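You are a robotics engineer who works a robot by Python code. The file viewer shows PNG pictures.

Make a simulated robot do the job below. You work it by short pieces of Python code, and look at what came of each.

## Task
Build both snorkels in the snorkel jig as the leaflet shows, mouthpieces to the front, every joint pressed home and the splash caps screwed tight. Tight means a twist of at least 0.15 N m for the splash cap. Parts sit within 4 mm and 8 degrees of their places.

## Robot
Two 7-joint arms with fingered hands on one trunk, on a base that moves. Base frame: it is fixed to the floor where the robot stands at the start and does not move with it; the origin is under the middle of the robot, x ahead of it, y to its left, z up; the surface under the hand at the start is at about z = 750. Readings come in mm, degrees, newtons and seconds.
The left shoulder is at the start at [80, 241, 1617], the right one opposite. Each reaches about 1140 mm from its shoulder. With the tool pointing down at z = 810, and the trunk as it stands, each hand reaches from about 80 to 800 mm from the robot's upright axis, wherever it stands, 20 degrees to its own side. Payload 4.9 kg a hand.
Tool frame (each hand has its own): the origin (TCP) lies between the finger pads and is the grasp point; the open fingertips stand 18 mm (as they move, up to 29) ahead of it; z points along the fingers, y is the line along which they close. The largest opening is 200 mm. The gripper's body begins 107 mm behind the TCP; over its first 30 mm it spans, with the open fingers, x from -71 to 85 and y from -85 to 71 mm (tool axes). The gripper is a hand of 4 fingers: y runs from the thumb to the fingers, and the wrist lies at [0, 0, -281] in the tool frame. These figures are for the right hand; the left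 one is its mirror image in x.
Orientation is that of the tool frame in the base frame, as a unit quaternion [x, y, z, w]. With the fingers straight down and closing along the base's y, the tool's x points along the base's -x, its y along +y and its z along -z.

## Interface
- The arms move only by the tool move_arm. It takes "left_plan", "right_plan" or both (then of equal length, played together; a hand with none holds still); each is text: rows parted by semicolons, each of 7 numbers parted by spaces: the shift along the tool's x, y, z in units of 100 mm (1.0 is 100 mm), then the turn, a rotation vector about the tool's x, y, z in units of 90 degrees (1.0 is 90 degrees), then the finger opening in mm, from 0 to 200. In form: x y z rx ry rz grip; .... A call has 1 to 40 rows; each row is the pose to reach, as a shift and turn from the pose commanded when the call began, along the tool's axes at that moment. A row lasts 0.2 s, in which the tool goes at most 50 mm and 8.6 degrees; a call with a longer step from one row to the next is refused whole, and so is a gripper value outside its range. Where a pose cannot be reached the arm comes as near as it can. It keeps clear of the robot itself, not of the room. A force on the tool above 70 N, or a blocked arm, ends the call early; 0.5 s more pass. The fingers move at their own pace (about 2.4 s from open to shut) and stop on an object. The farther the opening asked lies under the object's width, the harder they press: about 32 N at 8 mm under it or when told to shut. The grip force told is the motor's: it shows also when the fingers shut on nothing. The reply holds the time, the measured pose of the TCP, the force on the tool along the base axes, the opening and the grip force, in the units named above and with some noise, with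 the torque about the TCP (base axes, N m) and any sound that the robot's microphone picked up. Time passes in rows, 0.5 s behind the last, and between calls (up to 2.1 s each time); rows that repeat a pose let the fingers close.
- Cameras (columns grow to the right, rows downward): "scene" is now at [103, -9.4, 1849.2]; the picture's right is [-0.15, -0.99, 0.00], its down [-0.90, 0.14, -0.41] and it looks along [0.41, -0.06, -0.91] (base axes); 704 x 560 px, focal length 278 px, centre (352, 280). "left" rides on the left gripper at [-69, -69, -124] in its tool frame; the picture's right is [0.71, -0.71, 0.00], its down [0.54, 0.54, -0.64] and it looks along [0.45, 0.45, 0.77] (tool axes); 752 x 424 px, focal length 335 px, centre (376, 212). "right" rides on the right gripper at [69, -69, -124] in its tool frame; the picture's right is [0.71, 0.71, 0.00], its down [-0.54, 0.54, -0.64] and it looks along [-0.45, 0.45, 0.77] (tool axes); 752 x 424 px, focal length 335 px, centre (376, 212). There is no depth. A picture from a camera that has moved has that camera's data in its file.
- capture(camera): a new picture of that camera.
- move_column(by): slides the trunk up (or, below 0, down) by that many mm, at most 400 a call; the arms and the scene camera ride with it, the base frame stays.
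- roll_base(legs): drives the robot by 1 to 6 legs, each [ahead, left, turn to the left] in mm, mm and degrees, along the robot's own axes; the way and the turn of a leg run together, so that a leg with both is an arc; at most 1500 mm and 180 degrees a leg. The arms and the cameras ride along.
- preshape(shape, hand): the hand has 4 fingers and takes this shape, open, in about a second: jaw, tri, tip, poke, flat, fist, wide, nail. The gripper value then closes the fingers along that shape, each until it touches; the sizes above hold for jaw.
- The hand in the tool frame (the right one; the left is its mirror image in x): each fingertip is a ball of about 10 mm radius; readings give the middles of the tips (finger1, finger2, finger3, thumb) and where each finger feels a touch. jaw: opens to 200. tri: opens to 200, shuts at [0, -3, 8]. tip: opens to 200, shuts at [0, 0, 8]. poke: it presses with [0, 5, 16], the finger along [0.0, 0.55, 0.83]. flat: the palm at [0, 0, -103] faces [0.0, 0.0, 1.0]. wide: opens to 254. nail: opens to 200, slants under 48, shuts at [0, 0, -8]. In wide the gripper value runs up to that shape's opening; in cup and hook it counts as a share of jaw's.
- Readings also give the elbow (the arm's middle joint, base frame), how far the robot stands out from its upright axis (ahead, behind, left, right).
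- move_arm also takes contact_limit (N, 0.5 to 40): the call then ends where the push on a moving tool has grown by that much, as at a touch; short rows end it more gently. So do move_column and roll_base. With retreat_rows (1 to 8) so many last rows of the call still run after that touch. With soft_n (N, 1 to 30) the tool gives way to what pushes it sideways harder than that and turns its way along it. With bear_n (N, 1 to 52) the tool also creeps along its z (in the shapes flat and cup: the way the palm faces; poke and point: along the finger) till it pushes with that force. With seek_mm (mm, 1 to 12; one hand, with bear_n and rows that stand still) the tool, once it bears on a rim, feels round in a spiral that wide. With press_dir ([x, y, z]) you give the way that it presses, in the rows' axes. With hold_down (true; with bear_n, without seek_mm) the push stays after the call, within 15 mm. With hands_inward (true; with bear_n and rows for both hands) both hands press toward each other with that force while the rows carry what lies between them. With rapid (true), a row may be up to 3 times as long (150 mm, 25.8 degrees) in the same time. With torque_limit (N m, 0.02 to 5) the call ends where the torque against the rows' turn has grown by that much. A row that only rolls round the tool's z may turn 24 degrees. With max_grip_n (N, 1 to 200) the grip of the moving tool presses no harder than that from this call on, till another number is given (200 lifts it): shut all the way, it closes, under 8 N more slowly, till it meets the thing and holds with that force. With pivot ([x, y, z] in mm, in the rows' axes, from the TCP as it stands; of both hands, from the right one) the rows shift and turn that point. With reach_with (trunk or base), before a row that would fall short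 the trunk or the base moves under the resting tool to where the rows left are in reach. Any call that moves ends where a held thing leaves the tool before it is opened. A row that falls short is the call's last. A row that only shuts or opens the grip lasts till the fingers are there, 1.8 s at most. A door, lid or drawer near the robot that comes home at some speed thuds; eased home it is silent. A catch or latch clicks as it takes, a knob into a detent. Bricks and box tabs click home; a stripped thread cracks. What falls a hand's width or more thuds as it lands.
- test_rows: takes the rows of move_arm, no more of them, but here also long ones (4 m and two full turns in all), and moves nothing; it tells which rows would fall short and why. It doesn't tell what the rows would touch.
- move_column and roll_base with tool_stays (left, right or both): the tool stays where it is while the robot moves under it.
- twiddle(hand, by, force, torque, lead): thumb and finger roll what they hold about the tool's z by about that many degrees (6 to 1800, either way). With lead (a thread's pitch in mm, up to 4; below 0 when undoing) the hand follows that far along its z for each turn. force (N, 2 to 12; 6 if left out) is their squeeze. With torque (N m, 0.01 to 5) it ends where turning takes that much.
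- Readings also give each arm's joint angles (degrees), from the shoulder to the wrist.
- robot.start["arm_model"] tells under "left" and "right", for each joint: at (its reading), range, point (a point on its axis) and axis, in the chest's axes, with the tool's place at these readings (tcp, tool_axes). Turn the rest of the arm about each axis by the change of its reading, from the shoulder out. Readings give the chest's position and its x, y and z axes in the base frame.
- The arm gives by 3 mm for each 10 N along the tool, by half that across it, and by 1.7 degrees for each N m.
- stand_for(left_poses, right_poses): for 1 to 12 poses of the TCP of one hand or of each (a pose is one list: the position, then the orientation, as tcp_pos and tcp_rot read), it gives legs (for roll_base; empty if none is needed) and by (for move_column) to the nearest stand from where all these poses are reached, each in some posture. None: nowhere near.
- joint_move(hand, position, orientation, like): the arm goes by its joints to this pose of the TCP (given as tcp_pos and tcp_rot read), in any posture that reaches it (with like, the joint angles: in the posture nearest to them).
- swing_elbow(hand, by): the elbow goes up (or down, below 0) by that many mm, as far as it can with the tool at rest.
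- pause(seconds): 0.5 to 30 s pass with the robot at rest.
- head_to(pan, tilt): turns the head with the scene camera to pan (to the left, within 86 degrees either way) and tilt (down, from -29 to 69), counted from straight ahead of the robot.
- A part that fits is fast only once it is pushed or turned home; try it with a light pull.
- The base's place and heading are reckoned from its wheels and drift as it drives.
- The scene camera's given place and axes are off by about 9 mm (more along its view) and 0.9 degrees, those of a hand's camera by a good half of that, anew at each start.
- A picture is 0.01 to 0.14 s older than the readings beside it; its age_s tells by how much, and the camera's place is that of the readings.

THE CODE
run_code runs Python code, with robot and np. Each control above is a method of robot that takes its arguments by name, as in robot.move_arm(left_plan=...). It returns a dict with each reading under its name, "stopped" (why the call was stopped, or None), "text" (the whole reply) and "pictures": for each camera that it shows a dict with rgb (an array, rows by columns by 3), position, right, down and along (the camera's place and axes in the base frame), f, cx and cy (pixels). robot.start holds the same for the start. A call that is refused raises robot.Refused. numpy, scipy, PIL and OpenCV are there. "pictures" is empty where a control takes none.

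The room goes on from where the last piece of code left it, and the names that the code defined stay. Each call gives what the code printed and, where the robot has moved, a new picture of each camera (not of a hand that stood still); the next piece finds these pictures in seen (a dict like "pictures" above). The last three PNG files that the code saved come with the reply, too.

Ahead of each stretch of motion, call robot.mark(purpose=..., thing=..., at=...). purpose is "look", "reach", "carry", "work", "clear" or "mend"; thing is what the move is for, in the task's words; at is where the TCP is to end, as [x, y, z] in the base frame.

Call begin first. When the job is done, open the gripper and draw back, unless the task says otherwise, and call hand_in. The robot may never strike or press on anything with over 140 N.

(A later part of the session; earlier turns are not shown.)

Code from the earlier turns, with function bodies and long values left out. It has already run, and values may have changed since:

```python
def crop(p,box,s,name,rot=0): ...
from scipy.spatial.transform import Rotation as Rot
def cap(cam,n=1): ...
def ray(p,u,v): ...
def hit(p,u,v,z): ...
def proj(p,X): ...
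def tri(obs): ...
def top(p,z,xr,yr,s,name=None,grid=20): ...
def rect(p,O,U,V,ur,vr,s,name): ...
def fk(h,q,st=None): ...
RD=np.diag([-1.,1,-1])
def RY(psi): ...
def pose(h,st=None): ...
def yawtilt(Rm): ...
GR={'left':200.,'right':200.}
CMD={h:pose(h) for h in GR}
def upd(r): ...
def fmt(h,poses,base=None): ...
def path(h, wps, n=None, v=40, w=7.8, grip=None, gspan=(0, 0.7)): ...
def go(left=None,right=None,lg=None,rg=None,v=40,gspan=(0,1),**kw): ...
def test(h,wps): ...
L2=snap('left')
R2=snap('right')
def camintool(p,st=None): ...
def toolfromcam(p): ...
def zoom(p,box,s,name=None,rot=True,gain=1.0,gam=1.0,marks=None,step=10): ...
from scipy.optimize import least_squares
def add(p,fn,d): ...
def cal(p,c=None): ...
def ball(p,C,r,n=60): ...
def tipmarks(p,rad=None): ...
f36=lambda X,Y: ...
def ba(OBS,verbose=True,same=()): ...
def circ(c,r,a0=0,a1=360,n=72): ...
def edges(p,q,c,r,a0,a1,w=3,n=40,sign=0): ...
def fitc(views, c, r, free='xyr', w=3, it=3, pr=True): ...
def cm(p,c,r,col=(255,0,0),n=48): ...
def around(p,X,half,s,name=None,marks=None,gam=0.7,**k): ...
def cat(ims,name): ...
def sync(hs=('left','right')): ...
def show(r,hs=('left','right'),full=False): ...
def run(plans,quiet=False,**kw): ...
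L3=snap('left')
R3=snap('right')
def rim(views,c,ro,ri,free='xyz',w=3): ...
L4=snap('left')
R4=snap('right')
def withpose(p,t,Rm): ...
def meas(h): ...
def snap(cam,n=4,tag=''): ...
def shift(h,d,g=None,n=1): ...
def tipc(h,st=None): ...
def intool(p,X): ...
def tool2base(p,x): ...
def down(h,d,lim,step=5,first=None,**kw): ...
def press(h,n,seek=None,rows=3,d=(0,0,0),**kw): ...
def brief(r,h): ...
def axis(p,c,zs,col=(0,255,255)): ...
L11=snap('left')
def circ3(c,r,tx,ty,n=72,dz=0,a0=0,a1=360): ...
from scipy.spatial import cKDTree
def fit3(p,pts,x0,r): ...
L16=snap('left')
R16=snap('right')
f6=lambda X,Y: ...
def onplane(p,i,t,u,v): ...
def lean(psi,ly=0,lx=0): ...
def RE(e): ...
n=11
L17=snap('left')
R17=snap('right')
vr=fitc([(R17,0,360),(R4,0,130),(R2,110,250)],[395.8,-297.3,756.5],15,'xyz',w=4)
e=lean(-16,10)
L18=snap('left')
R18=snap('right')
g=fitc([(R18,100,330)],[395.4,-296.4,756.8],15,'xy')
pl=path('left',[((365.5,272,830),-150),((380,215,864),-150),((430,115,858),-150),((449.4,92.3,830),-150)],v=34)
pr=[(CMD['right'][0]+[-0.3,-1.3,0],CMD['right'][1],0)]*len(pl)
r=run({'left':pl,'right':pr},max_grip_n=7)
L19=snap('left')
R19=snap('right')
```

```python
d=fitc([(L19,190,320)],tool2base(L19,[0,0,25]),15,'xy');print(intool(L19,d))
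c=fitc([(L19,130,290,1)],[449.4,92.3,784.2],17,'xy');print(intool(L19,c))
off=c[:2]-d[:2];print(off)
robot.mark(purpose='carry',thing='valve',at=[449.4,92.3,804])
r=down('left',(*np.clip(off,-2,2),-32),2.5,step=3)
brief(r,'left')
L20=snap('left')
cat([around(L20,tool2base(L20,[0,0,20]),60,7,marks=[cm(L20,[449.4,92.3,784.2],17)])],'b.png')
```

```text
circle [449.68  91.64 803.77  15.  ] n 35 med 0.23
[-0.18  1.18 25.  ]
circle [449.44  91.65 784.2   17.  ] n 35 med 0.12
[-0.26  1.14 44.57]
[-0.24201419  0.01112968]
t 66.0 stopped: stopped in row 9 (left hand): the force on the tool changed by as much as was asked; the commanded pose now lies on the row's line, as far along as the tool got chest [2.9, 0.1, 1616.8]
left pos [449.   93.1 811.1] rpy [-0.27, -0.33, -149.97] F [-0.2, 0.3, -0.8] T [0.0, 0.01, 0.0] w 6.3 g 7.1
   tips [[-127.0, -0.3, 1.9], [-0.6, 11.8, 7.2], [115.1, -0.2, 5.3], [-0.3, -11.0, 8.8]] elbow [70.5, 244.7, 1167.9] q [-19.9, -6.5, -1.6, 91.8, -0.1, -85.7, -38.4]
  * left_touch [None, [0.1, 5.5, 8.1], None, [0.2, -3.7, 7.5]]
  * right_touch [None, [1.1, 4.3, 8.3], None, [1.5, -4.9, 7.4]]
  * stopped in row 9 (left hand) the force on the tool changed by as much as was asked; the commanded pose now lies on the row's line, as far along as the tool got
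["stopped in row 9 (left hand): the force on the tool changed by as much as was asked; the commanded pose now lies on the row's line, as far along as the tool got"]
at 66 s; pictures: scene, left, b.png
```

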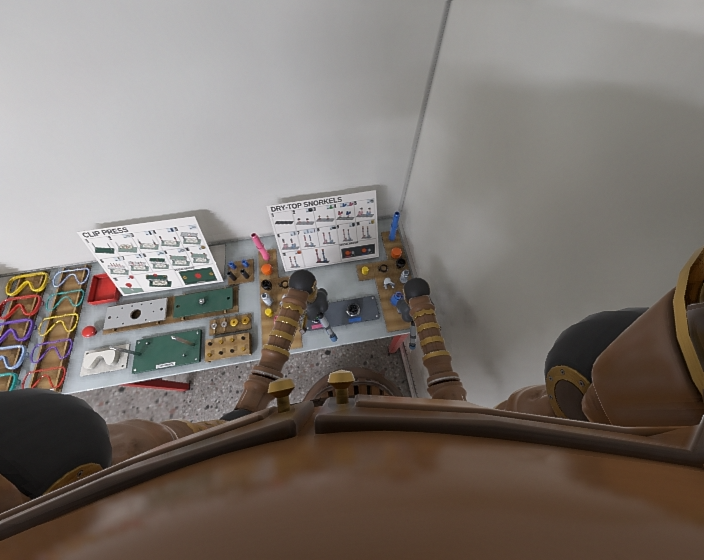

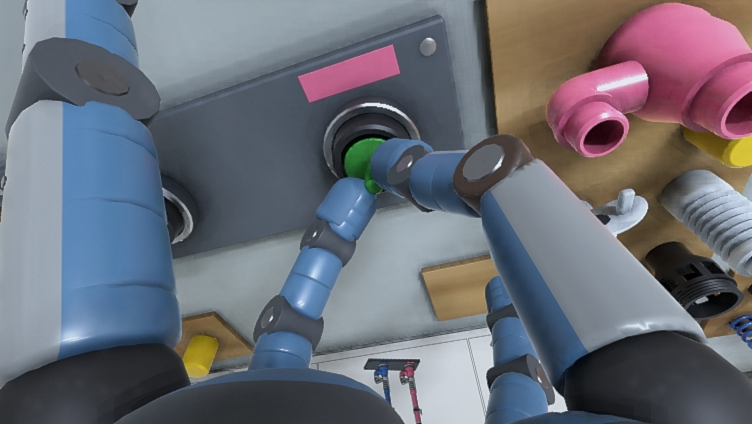

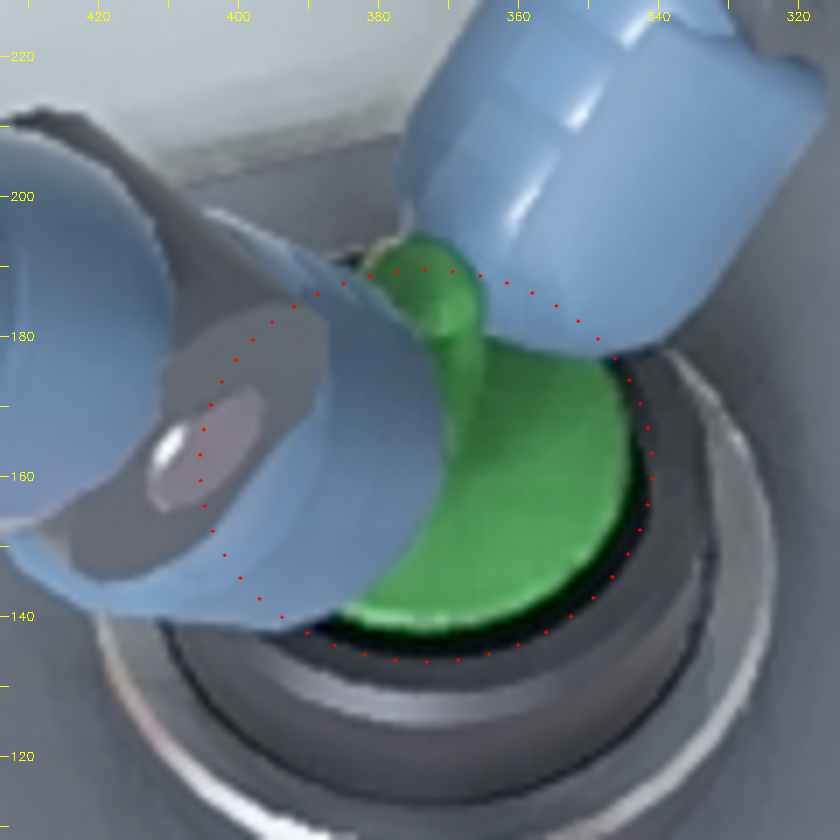

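```python
r=down('left',(0.3,0,-12),5,step=1.5)
brief(r,'left')
L21=snap('left')
cat([around(L21,tool2base(L21,[0,0,20]),60,7,marks=[cm(L21,[449.4,92.3,784.2],17)])],'b.png')
```

```text
t 67.3 stopped: stopped in row 4 (left hand): the force on the tool changed by as much as was asked; the commanded pose now lies on the row's line, as far along as the tool got chest [2.3, 0.1, 1616.9]
left pos [450.   93.  809.2] rpy [-0.23, -0.45, -149.97] F [-2.0, 0.9, 2.3] T [-0.02, 0.02, -0.01] w 6.7 g 7.9
   tips [[-127.0, -0.3, 1.9], [-1.1, 11.3, 7.5], [115.1, -0.2, 5.3], [0.5, -12.3, 8.5]] elbow [70.5, 244.7, 1167.9] q [-19.9, -6.4, -1.6, 91.5, -0.1, -85.5, -38.4]
  * left_touch [None, [-1.3, 3.9, 8.7], None, [0.0, -3.8, 6.7]]
  * right_touch [None, [1.0, 4.6, 7.7], None, [1.7, -5.2, 7.3]]
  * stopped in row 4 (left hand) the force on the tool changed by as much as was asked; the commanded pose now lies on the row's line, as far along as the tool got
["stopped in row 4 (left hand): the force on the tool changed by as much as was asked; the commanded pose now lies on the row's line, as far along as the tool got"]
at 67 s; pictures: scene, b.png
```

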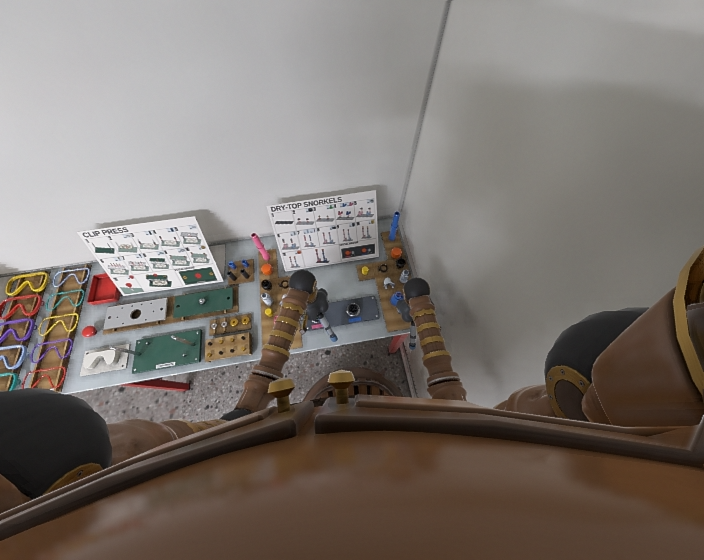

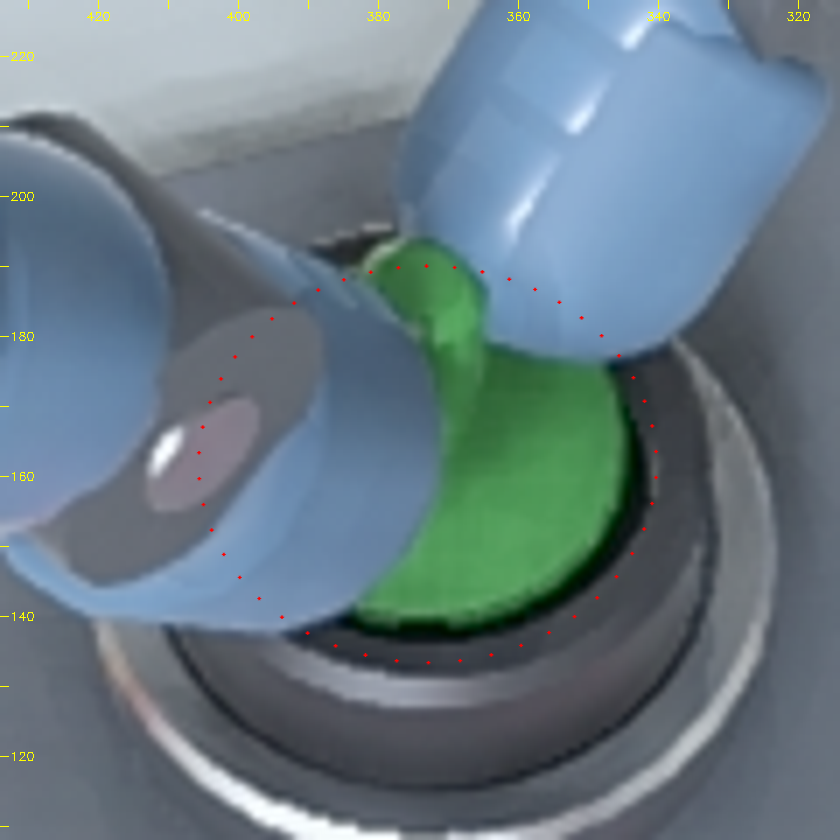

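```python
robot.mark(purpose='work',thing='valve',at=[449.4,92.3,806])
r=down('left',(-0.5,0,-9),11,step=1.5,max_grip_n=16)
brief(r,'left')
L22=snap('left')
cat([around(L22,tool2base(L22,[0,0,20]),60,7,marks=[cm(L22,[449.4,92.3,784.2],17)])],'b.png')
```

```text
t 69.3 stopped: stopped in row 6 (left hand): the force on the tool changed by as much as was asked; the commanded pose now lies on the row's line, as far along as the tool got chest [2.6, -0.0, 1616.8]
left pos [449.5  93.6 803.6] rpy [-0.36, -0.39, -150.02] F [-0.7, -0.4, 1.4] T [0.0, 0.0, 0.0] w 6.6 g 15.4
   tips [[-123.6, 0.2, 3.4], [-0.2, 12.2, 7.4], [116.6, -1.1, 6.2], [0.4, -10.5, 7.0]] elbow [71.8, 244.5, 1167.4] q [-19.9, -6.3, -1.6, 90.7, -0.1, -84.8, -38.4]
  * left_touch [None, [-0.2, 5.1, 7.0], None, [-0.3, -4.9, 7.2]]
  * right_touch [None, [0.9, 4.2, 7.9], None, [2.2, -4.7, 6.8]]
  * stopped in row 6 (left hand) the force on the tool changed by as much as was asked; the commanded pose now lies on the row's line, as far along as the tool got
["stopped in row 6 (left hand): the force on the tool changed by as much as was asked; the commanded pose now lies on the row's line, as far along as the tool got"]
at 69 s; pictures: scene, left, b.png
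```

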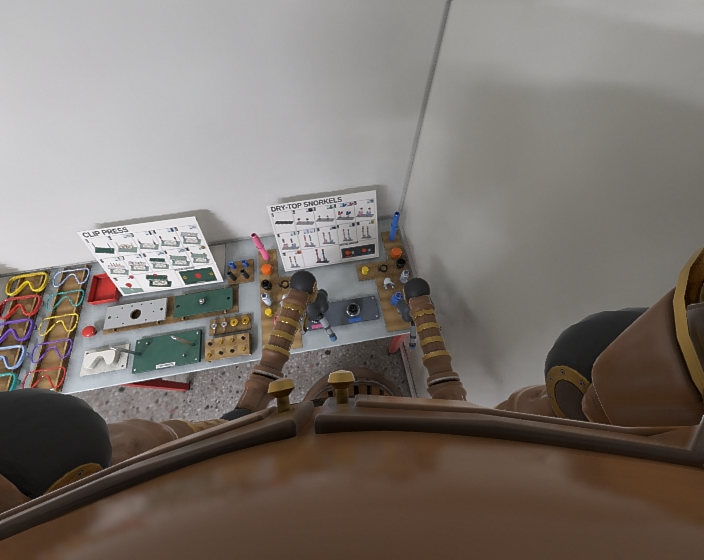

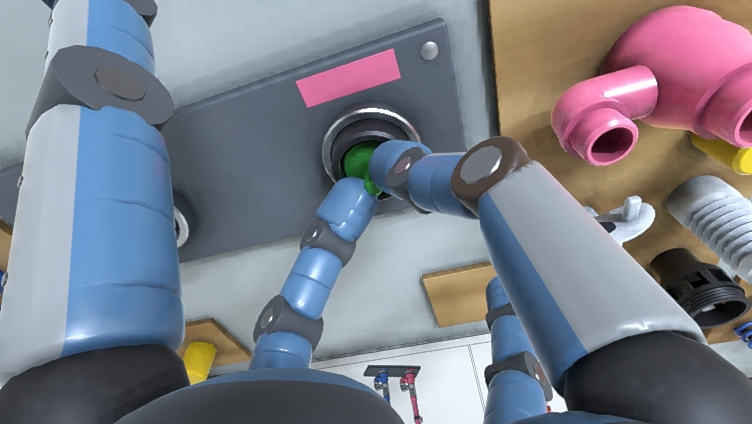

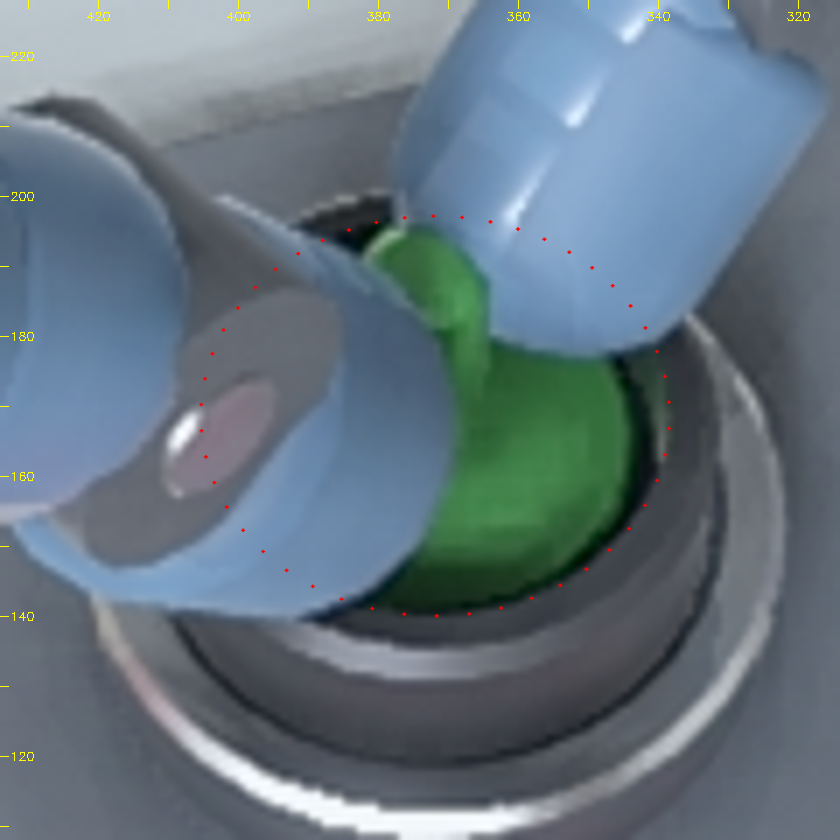

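```python
r=down('left',(0,-0.5,-12),19,step=2,max_grip_n=28)
brief(r,'left')
L23=snap('left')
cat([around(L23,tool2base(L23,[0,0,20]),60,7,marks=[cm(L23,[449.4,92.3,784.2],17)])],'b.png')
```

```text
t 70.9 stopped: stopped in row 6 (left hand): the force on the tool changed by as much as was asked; the commanded pose now lies on the row's line, as far along as the tool got chest [2.9, -0.0, 1616.6]
left pos [450.4  93.  801.5] rpy [-0.4, -0.46, -149.96] F [-1.2, 1.0, 2.9] T [0.06, 0.0, 0.01] w 7.5 g 28.1
   tips [[-123.6, 0.2, 3.4], [-1.3, 11.1, 5.5], [114.7, -0.1, 6.0], [0.4, -10.5, 7.0]] elbow [72.8, 243.3, 1168.7] q [-19.9, -6.2, -1.7, 90.3, -0.1, -84.6, -38.4]
  * left_touch [None, [-0.7, 4.2, 5.7], None, [-0.2, -4.3, 6.9]]
  * right_touch [None, [1.3, 4.8, 7.7], None, [1.9, -3.9, 6.9]]
  * stopped in row 6 (left hand) the force on the tool changed by as much as was asked; the commanded pose now lies on the row's line, as far along as the tool got
["stopped in row 6 (left hand): the force on the tool changed by as much as was asked; the commanded pose now lies on the row's line, as far along as the tool got"]
at 71 s; pictures: scene, b.png
```

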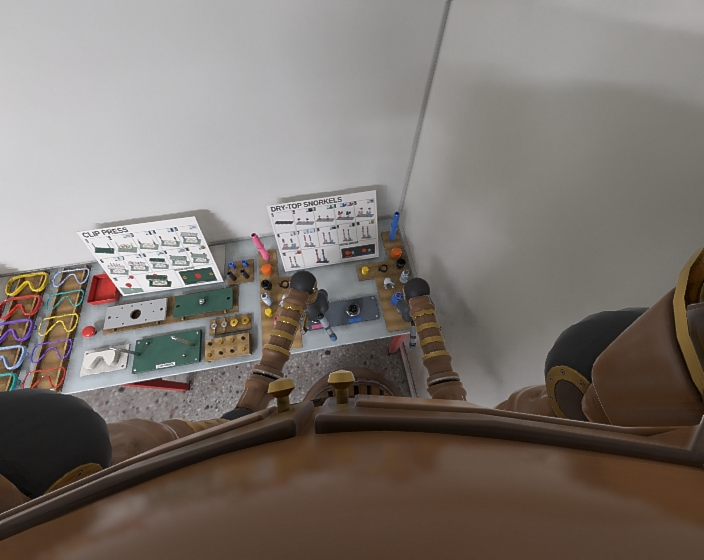

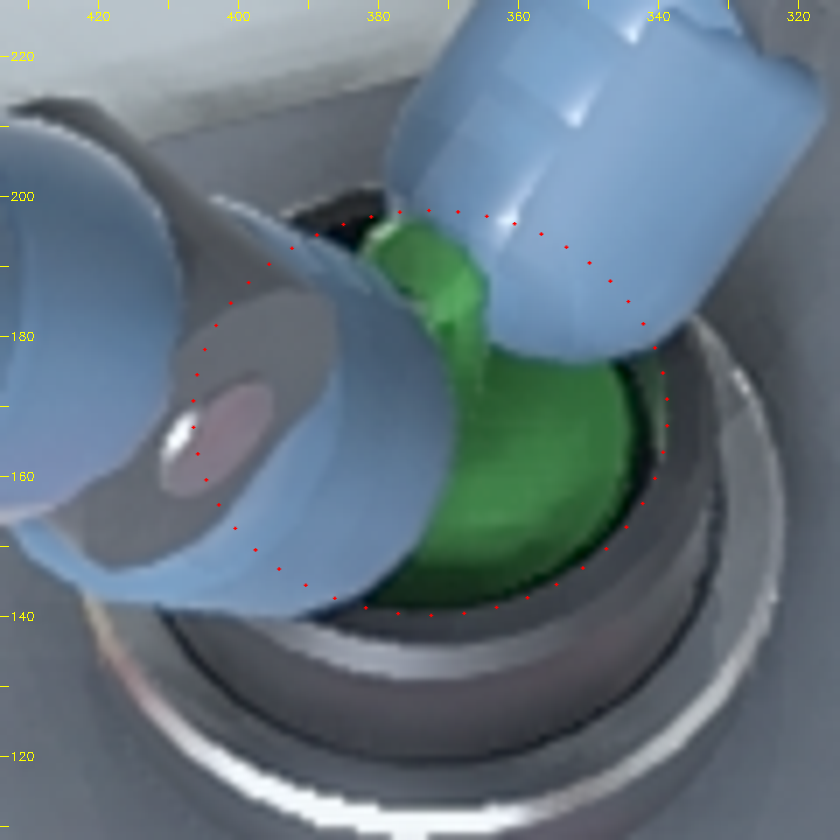

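```python
sync(['left'])
robot.mark(purpose='clear',thing='valve',at=[449.6,92.6,835])
p,Rm=CMD['left'];c=np.array([449.6,92.6,0])
r=run({'left':[(c+[0,0,803],Rm,24),(c+[0,0,805],Rm,24),(c+[0,0,818],Rm,24),(c+[0,0,836],Rm,24)]},quiet=True)
L24=snap('left')
cat([around(L24,[449.4,92.3,785],60,7,marks=[cm(L24,[449.4,92.3,784.2],17),axis(L24,[449.4,92.3],[780,785,790,795,800,805])])],'b.png')
sync()
robot.mark(purpose='carry',thing='valve',at=[455.8,-56,830])
e=lean(-16,10)
r=go(left=[((447,130,875),-145),((442,238,885),-133)],right=[((396,-290,830),e),((402,-240,866),e),((440,-90,858),e),((455.8,-53,830),e)],v=36)
robot.mark(purpose='reach',thing='pink body',at=[442,238,885])
r=upd(robot.preshape(shape='jaw',hand='left'));GR['left']=200.
L25=snap('left');R25=snap('right')
cat([around(R25,tool2base(R25,[0,0,25]),60,7,marks=[cm(R25,[455.8,-57.3,784.2],17)])],'a.png')
```

```text
left err [-0.3  1.5 -0.8]
right err [ 0.5  0.5 -1.4]
t 75.5 stopped: None chest [4.3, 1.5, 1616.3]
left pos [441.7 239.5 884.2] rpy [0.19, -0.03, -132.96] F [0.2, -0.8, 0.1] T [0.03, -0.01, 0.05] w 24.5 g 0.0
   tips [[-143.9, 0.6, -11.8], [-0.4, 22.0, 8.2], [145.9, -0.8, -14.3], [0.7, -22.6, 8.5]] elbow [24.2, 258.5, 1168.4] q [-10.8, -12.6, 8.6, 107.6, 2.1, -94.9, -40.4]
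right pos [456.3 -52.5 828.6] rpy [-9.74, -2.88, -15.88] F [0.1, -1.0, 0.7] T [-0.01, 0.01, 0.03] w 6.3 g 6.7
   tips [[115.9, -0.2, 6.2], [-0.3, 12.4, 7.7], [-128.5, -0.6, 0.3], [0.5, -12.3, 7.0]] elbow [106.5, -219.1, 1169.8] q [-11.0, -1.3, -20.8, 88.2, -9.1, -92.2, -41.8]
  * right_touch [None, [0.0, 5.3, 8.2], None, [1.9, -4.3, 6.9]]
at 77 s; pictures: scene, right, left, b.png, a.png
```

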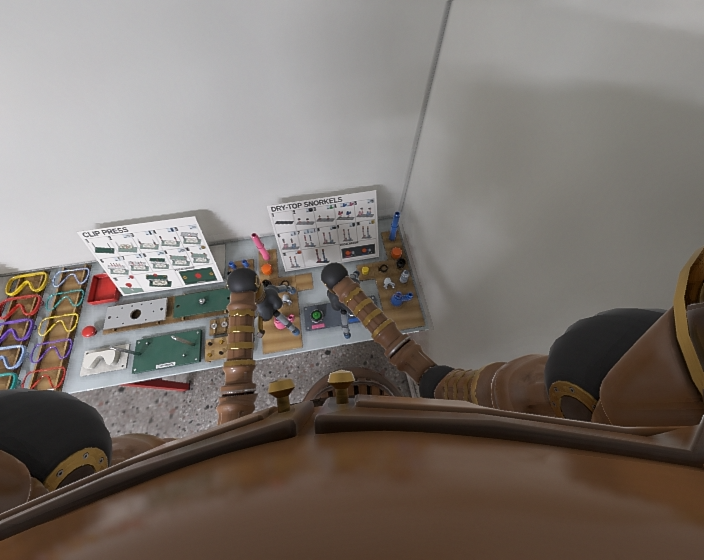

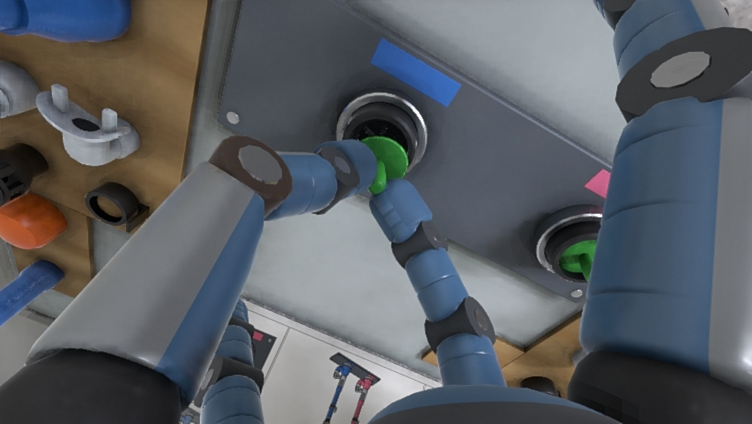

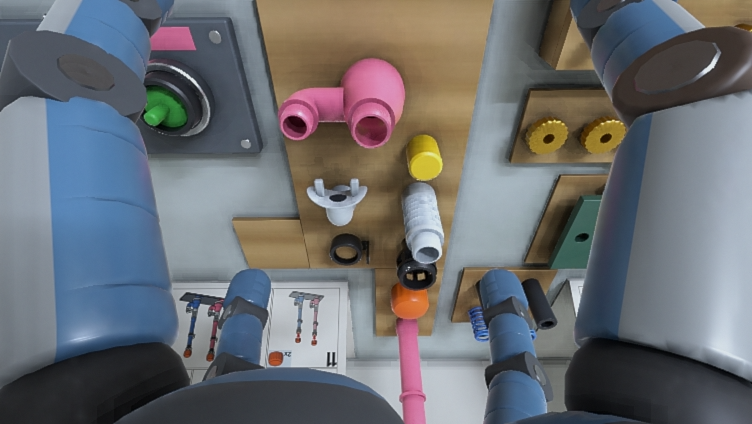

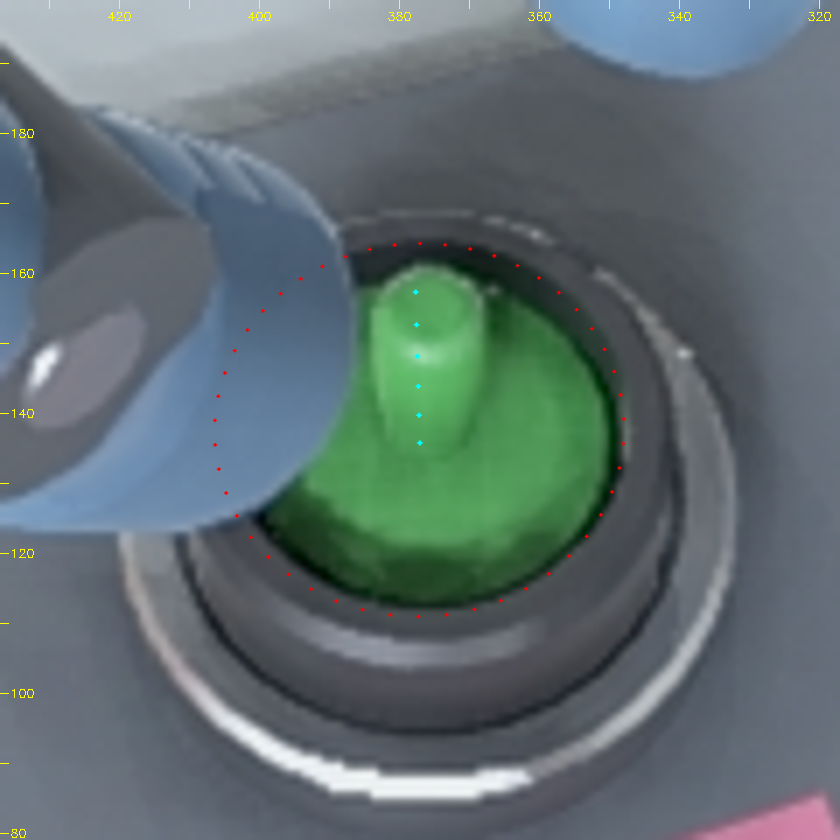

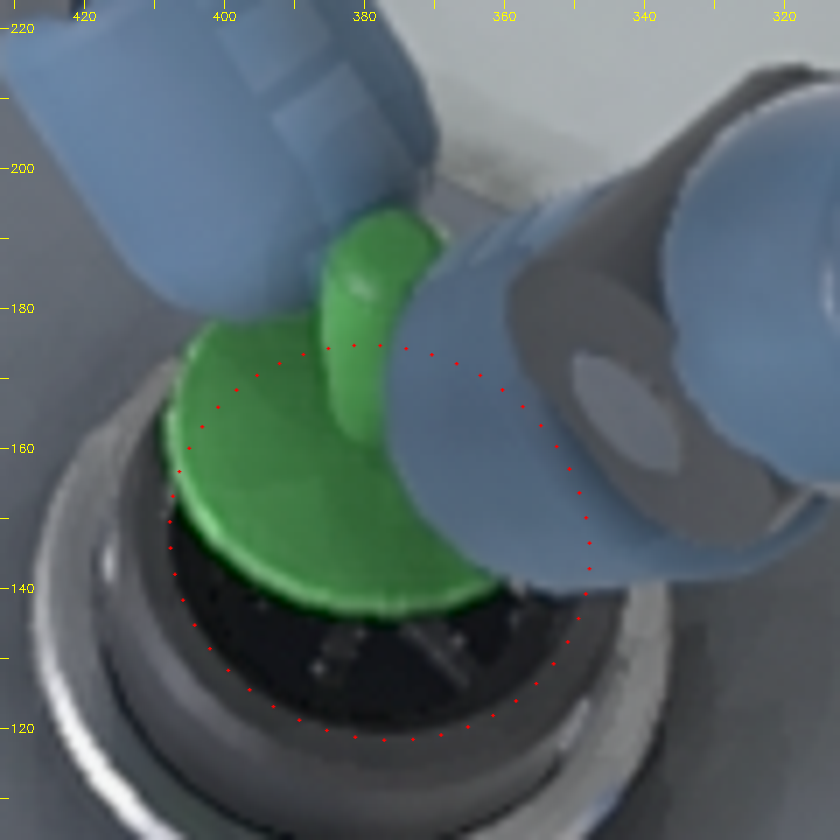

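```python
d=fitc([(R25,60,215)],tool2base(R25,[1,3,26]),15,'xy');print(intool(R25,d))
c=fitc([(R25,100,250,1)],[455.8,-57.3,784.2],17,'xy');print(intool(R25,c))
c2=fitc([(R25,60,290,-1)],[455.8,-57.3,771.5],26.7,'xy');print(intool(R25,c2))
zt=d[2]+21.5;print('stem top',hit(cal(R25),377,187.5,zt))
cat([around(R25,tool2base(R25,[0,0,25]),60,7,marks=[cm(R25,c[:3],17),cm(R25,d[:3],15,(255,255,0)),axis(R25,d,d[2]+np.array([0,5,10,15,21.5]))])],'a.png')
```

```text
circle [453.58 -55.29 802.43  15.  ] n 25 med 0.44
[ 3.13  1.06 26.22]
circle [456.24 -56.87 784.2   17.  ] n 37 med 0.17
[ 1.06  3.38 44.45]
circle [455.27 -56.91 771.5   26.7 ] n 39 med 0.21
[ 2.62  5.21 56.95]
stem top [454.63523599 -51.6161746  823.92568076]
at 77 s; pictures: a.png
```

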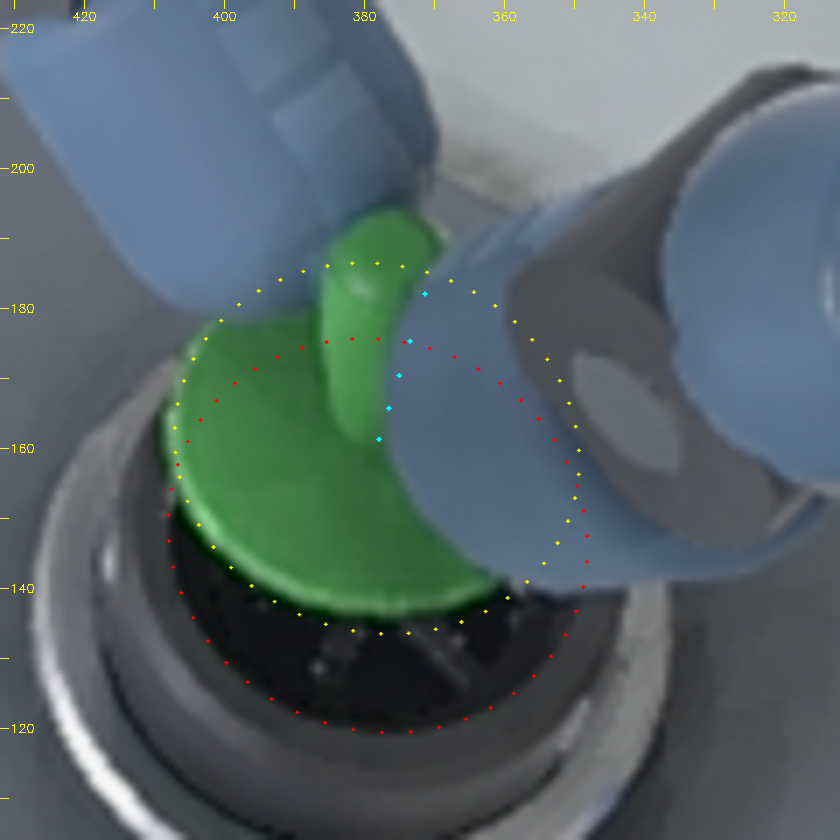

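```python
def zpts(p,X,half,s,L):
    u,v=proj(cal(p),X);hx,hy=(half,half) if np.isscalar(half) else half
    x1,y1=int(u+hx),int(v+hy);return np.array([(x1-a/s,y1-b/s) for a,b in L])
X0=tool2base(R25,[0,0,25])
pts=zpts(R25,X0,60,7,[(165,410),(172,470),(210,545),(290,595),(385,614),(470,597),(195,327)])
tp=zpts(R25,X0,60,7,[(384,247)])[0];q=cal(R25);gp=tool2base(R25,[1.0,0.2,7.6])
def res(x):
    Rm=Rot.from_euler('xy',x[3:5],degrees=True).as_matrix();ax=Rm[:,2]
    uv=proj(q,circ3(x[:3],15,x[3],x[4],n=3000))
    dd=gp-x[:3];dd=dd-ax*(dd@ax)
    return np.r_[cKDTree(uv).query(pts)[0]/0.3,(proj(q,x[:3]+21.5*ax)-tp)/0.7,dd/0.6]
s=least_squares(res,[455,-55,803,0,0],jac='3-point',diff_step=1e-5);x=s.x;print(np.round(x,1),np.round(s.fun,1),intool(R25,x))
cat([around(R25,X0,60,7,marks=[cm(R25,c[:3],17),(proj(q,circ3(x,15,x[3],x[4])),(255,255,0),1.2)])],'a.png')
```

```text
[453.3 -54.4 804.3  -5.5   2.3] [ 0.5  1.3  1.   0.5  0.6  1.6  1.8 -2.1 -1.2  2.4 -1.   0. ] [ 3.6   1.51 24.2 ]
at 77 s; pictures: a.png
```

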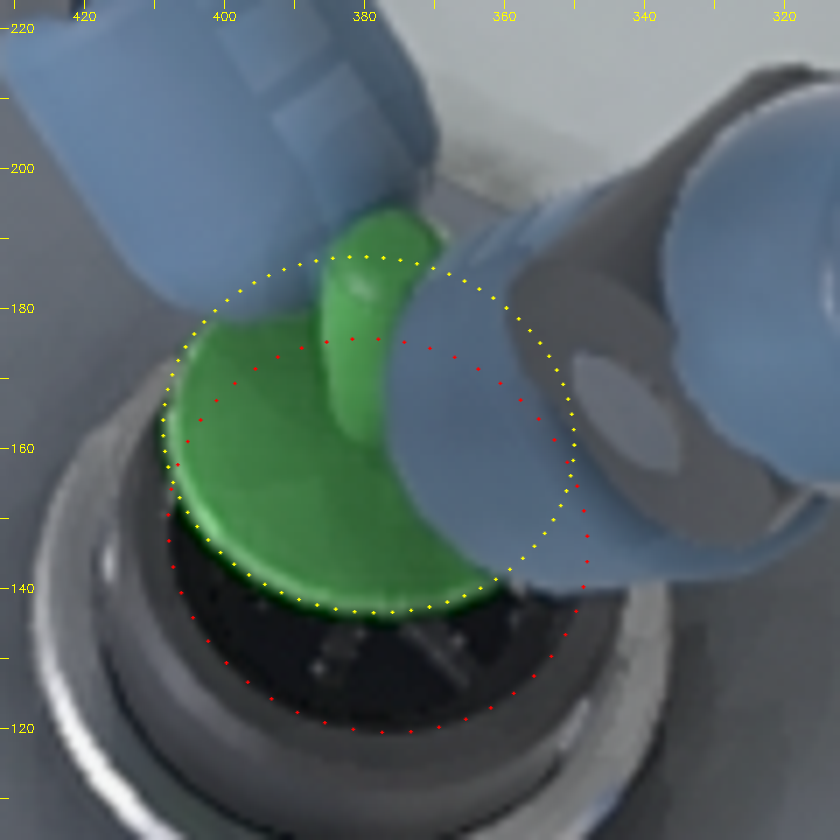

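```python
T0,R0t=toolfromcam(R25);CMD['right']=(T0,R0t)
Rn=Rot.from_euler('xy',[5,-2],degrees=True).as_matrix()@R0t
dt=np.array([3.3,1.5,24.6])
def at(z): return np.array([455.9,-56.9,z])-Rn@dt
robot.mark(purpose='carry',thing='valve',at=at(779).round(1).tolist())
ps=[(at(z),Rn,0) for z in(799,794,790,787,784.5,782,779.5,777,774.5,772)]
r=run({'right':ps},contact_limit=11,max_grip_n=14)
brief(r,'right')
R26=snap('right')
cat([around(R26,tool2base(R26,[0,0,20]),60,7,marks=[cm(R26,[455.9,-56.9,784.2],17)])],'a.png')
```

```text
t 79.3 stopped: stopped in row 10 (right hand): the force on the tool changed by as much as was asked; the commanded pose now lies on the row's line, as far along as the tool got chest [4.2, 1.3, 1616.2]
right pos [458.1 -57.1 804.5] rpy [-4.18, -3.47, -15.82] F [-0.5, 0.0, 1.7] T [0.02, -0.01, 0.01] w 7.2 g 14.1
   tips [[115.9, -0.2, 6.2], [-0.3, 9.9, 6.6], [-120.9, 0.7, 5.2], [0.5, -12.3, 7.0]] elbow [89.9, -224.4, 1168.0] q [-9.4, -3.7, -18.8, 87.6, -6.7, -84.5, -45.3]
  * right_touch [None, [0.2, 3.8, 7.4], None, [1.1, -5.1, 7.1]]
  * stopped in row 10 (right hand) the force on the tool changed by as much as was asked; the commanded pose now lies on the row's line, as far along as the tool got
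["stopped in row 10 (right hand): the force on the tool changed by as much as was asked; the commanded pose now lies on the row's line, as far along as the tool got"]
at 79 s; pictures: scene, right, left, a.png
```

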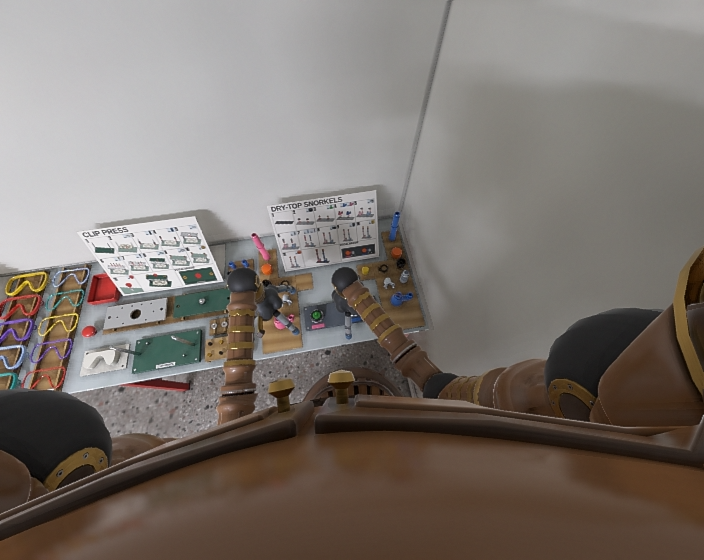

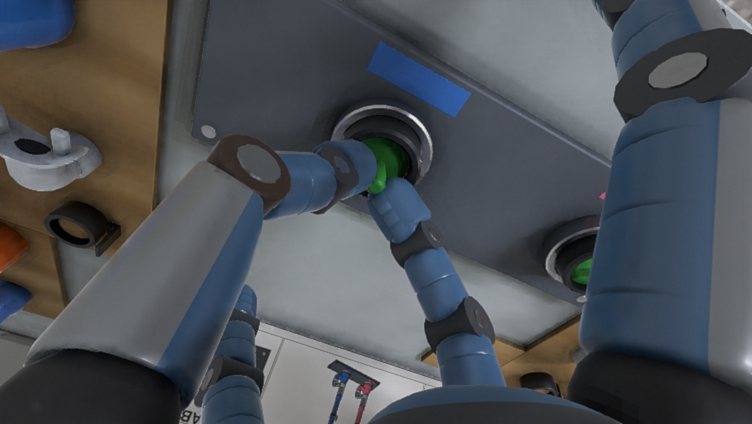

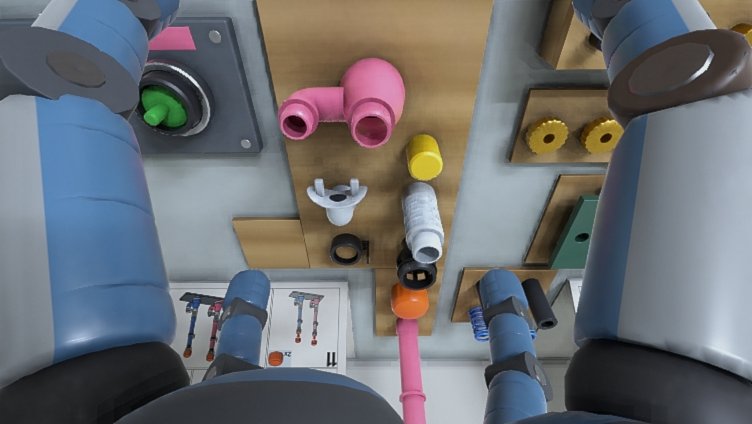

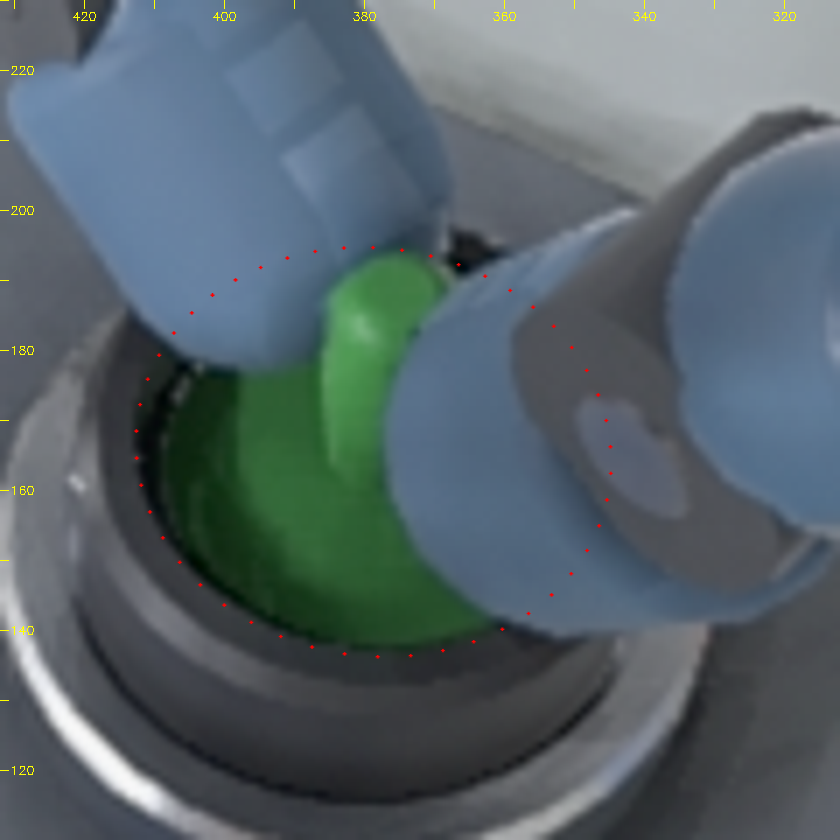

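```python
VL=[L25,L2,L3,L4,L11,L16,L19]
bi=fitc([(p,0,360,1) for p in VL],[442.2,238,822.7],9.5,'xyzr',w=3)
bo=fitc([(p,-80,80) for p in (L25,L2,L11,L16,L3)],bi[:3]-[0,0,1],12,'zr',w=2)
g=tri([(cal(L25),295.5,124.5),(cal(L2),356,208.6),(cal(L11),296,242),(cal(L19),581.5,117.5)]);print(g)
bb=fitc([(p,0,360,1) for p in(L25,L2,L11,L19,L4)],g[0],7.5,'xyzr',w=3)
bbot=fitc([(p,110,250) for p in(L25,L2,L11,L3,L4)],[bi[0],bi[1],754],24,'zr',w=4)
print('yaw',np.degrees(np.arctan2(bb[0]-bi[0],bi[1]-bb[1])),np.linalg.norm(bb[:2]-bi[:2]))
def bm(p,bi,bb): return [cm(p,bi[:3],bi[3]),cm(p,[*bi[:2],bo[2]],bo[3]),cm(p,bb[:3],bb[3]),cm(p,[*bi[:2],bbot[2]],bbot[3]),axis(p,bi,np.arange(760,831,10))]
cat([around(p,[442,225,790],(80,75),4,marks=bm(p,bi,bb)) for p in(L25,L4)],'a.png')
g=tri([(cal(R2),359.8,218.4),(cal(R3),362,293.5),(cal(R17),350,263),(cal(R16),197,150)]);print(g)
VR=[R2,R3,R4,R16,R17,R18]
ri=fitc([(p,0,360,1) for p in VR],g[0],bi[3],'xyzr',w=3)
g=tri([(cal(R2),300.2,211.6),(cal(R17),288,224),(cal(R18),299.5,338)]);print(g)
rb=fitc([(p,0,360,1) for p in(R2,R17,R18)],g[0],bb[3],'xyzr',w=3)
print('yaw',np.degrees(np.arctan2(rb[0]-ri[0],ri[1]-rb[1])),np.linalg.norm(rb[:2]-ri[:2]))
cat([around(p,[480,-255,790],(80,75),4,marks=bm(p,ri,rb)) for p in(R17,R18)],'b.png')
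print('jig yaw',np.degrees(np.arctan2(455.8-449.4,92.3+57.2)))
```

```text
circle [442.93 237.77 820.57   9.83] n 214 med 0.3
circle [442.93 237.77 818.95  12.3 ] n 163 med 0.37
(array([444.07818082, 189.77050569, 813.36012132]), [array([-0.9,  1.2]), array([-0.6, -1.9]), array([1.3, 1.6]), array([ 0.9, -1.8])])
circle [445.46 189.77 812.66   7.42] n 178 med 0.3
circle [442.93 237.77 756.89  24.75] n 167 med 0.51
yaw 3.017082380044905 48.069149452547386
(array([ 476.17883221, -240.93693197,  820.5802082 ]), [array([ 0.6, -1.3]), array([-0.2,  0.3]), array([ 0.3, -0.5]), array([-1.1,  1.9])])
circle [ 475.21 -240.11  821.89    9.58] n 195 med 0.29
(array([ 473.36179286, -288.78365549,  815.91200787]), [array([ 0.6, -0.9]), array([0.8, 0.3]), array([-2.5,  0.6])])
circle [ 475.84 -288.05  813.79    7.3 ] n 91 med 0.25
yaw 0.7497526911965608 47.94036737229195
jig yaw 2.4512991923410543
at 79 s; pictures: a.png, b.png
```

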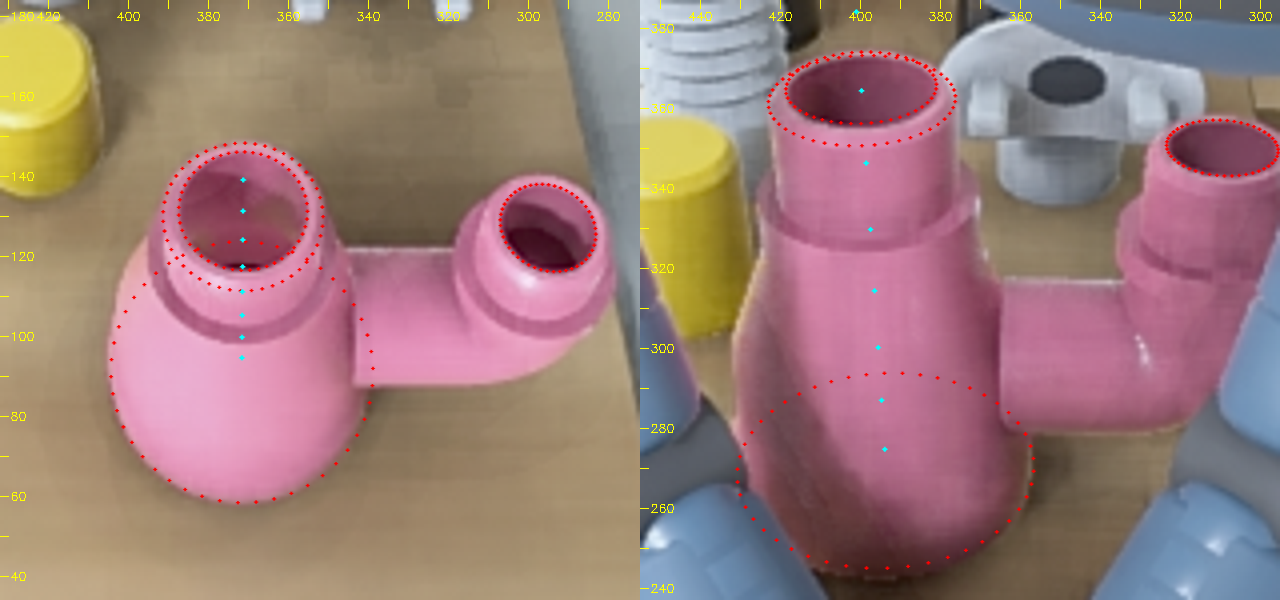

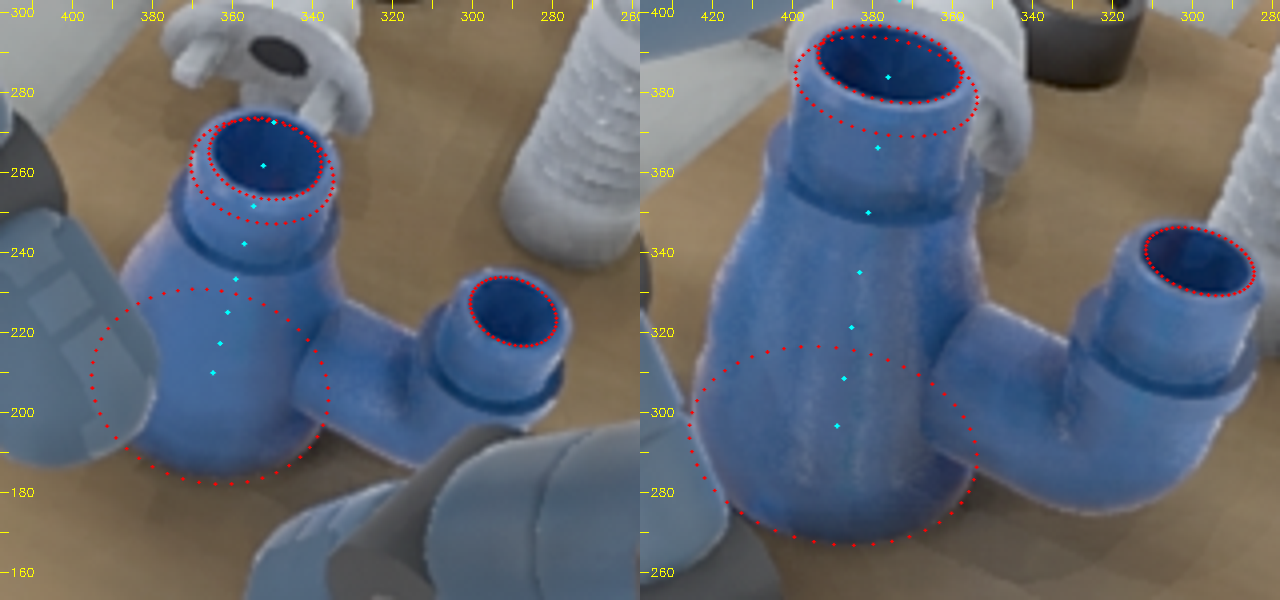

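```python
sync()
robot.mark(purpose='clear',thing='valve',at=[475,-240,885])
p,Rm=CMD['right']
pre=[(p+[0,0,1],Rm,24),(p+[0,0,3],Rm,24),(p+[0,0,16],Rm,24)]
base=CMD['right'];CMD['right']=(pre[-1][0],Rm);GR['right']=24
pr=pre+path('right',[((458,-70,858),lean(-22,2)),((470,-170,885),-38),((475.3,-240,885),-44)],v=34);CMD['right']=base
n=len(pr);print(n)
pl=path('left',[((443,237.8,850),-132)],n,grip=42,gspan=(0,1))
r=run({'left':pl,'right':pr})
robot.mark(purpose='reach',thing='blue body',at=[475,-240,885])
r=upd(robot.preshape(shape='jaw',hand='right'));GR['right']=200.;print(r['stands out'])
L27=snap('left');R27=snap('right')
b2=fitc([(L27,0,360,1)],bi[:3],9.7,'xyz');print(intool(L27,b2))
r2=fitc([(R27,0,360,1)],ri[:3],9.7,'xyz');r2=fitc([(R27,0,360,1)],[*ri[:2],821.3],9.7,'xy');rb2=fitc([(R27,0,360,1)],[*rb[:2],813.3],7.4,'xy')
cat([around(R27,[455.8,-57.2,790],45,7)],'a.png')
```

```text
11
left err [-1.   1.2  0.4]
right err [-1.6 -2.2 -1.5]
t 82.0 stopped: None chest [3.9, -1.5, 1616.3]
left pos [442.  239.  850.4] rpy [0.08, -0.16, -131.94] F [-0.1, -0.4, -0.4] T [-0.01, 0.02, 0.02] w 46.1 g 2.2
   tips [[-26.1, 0.4, 6.6], [0.0, 25.8, 5.8], [26.2, 0.1, 6.3], [0.0, -31.3, 6.4]] elbow [27.9, 257.1, 1171.7] q [-10.7, -12.1, 8.3, 102.4, 2.0, -90.4, -39.5]
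right pos [ 473.7 -242.2  883.5] rpy [0.01, 0.19, -44.13] F [-0.8, 0.5, -0.1] T [0.01, 0.01, -0.02] w 22.9 g 0.0
   tips [[143.7, -0.7, -11.0], [0.8, 22.6, 8.2], [-146.6, 0.1, -13.0], [0.4, -22.7, 8.7]] elbow [56.9, -235.6, 1170.2] q [3.8, -8.2, -3.0, 103.6, -0.2, -95.5, -46.7]
[568.0, 300.0, 332.0, 335.0]
circle [440.54 239.07 823.69   9.7 ] n 17 med 0.21
[-0.81 -1.09 26.71]
circle [ 474.86 -240.16  824.12    9.7 ] n 39 med 0.14
circle [ 476.3  -240.11  821.3     9.7 ] n 38 med 0.24
circle [ 475.43 -288.14  813.3     7.4 ] n 40 med 0.11
at 83 s; pictures: scene, right, left, a.png
```

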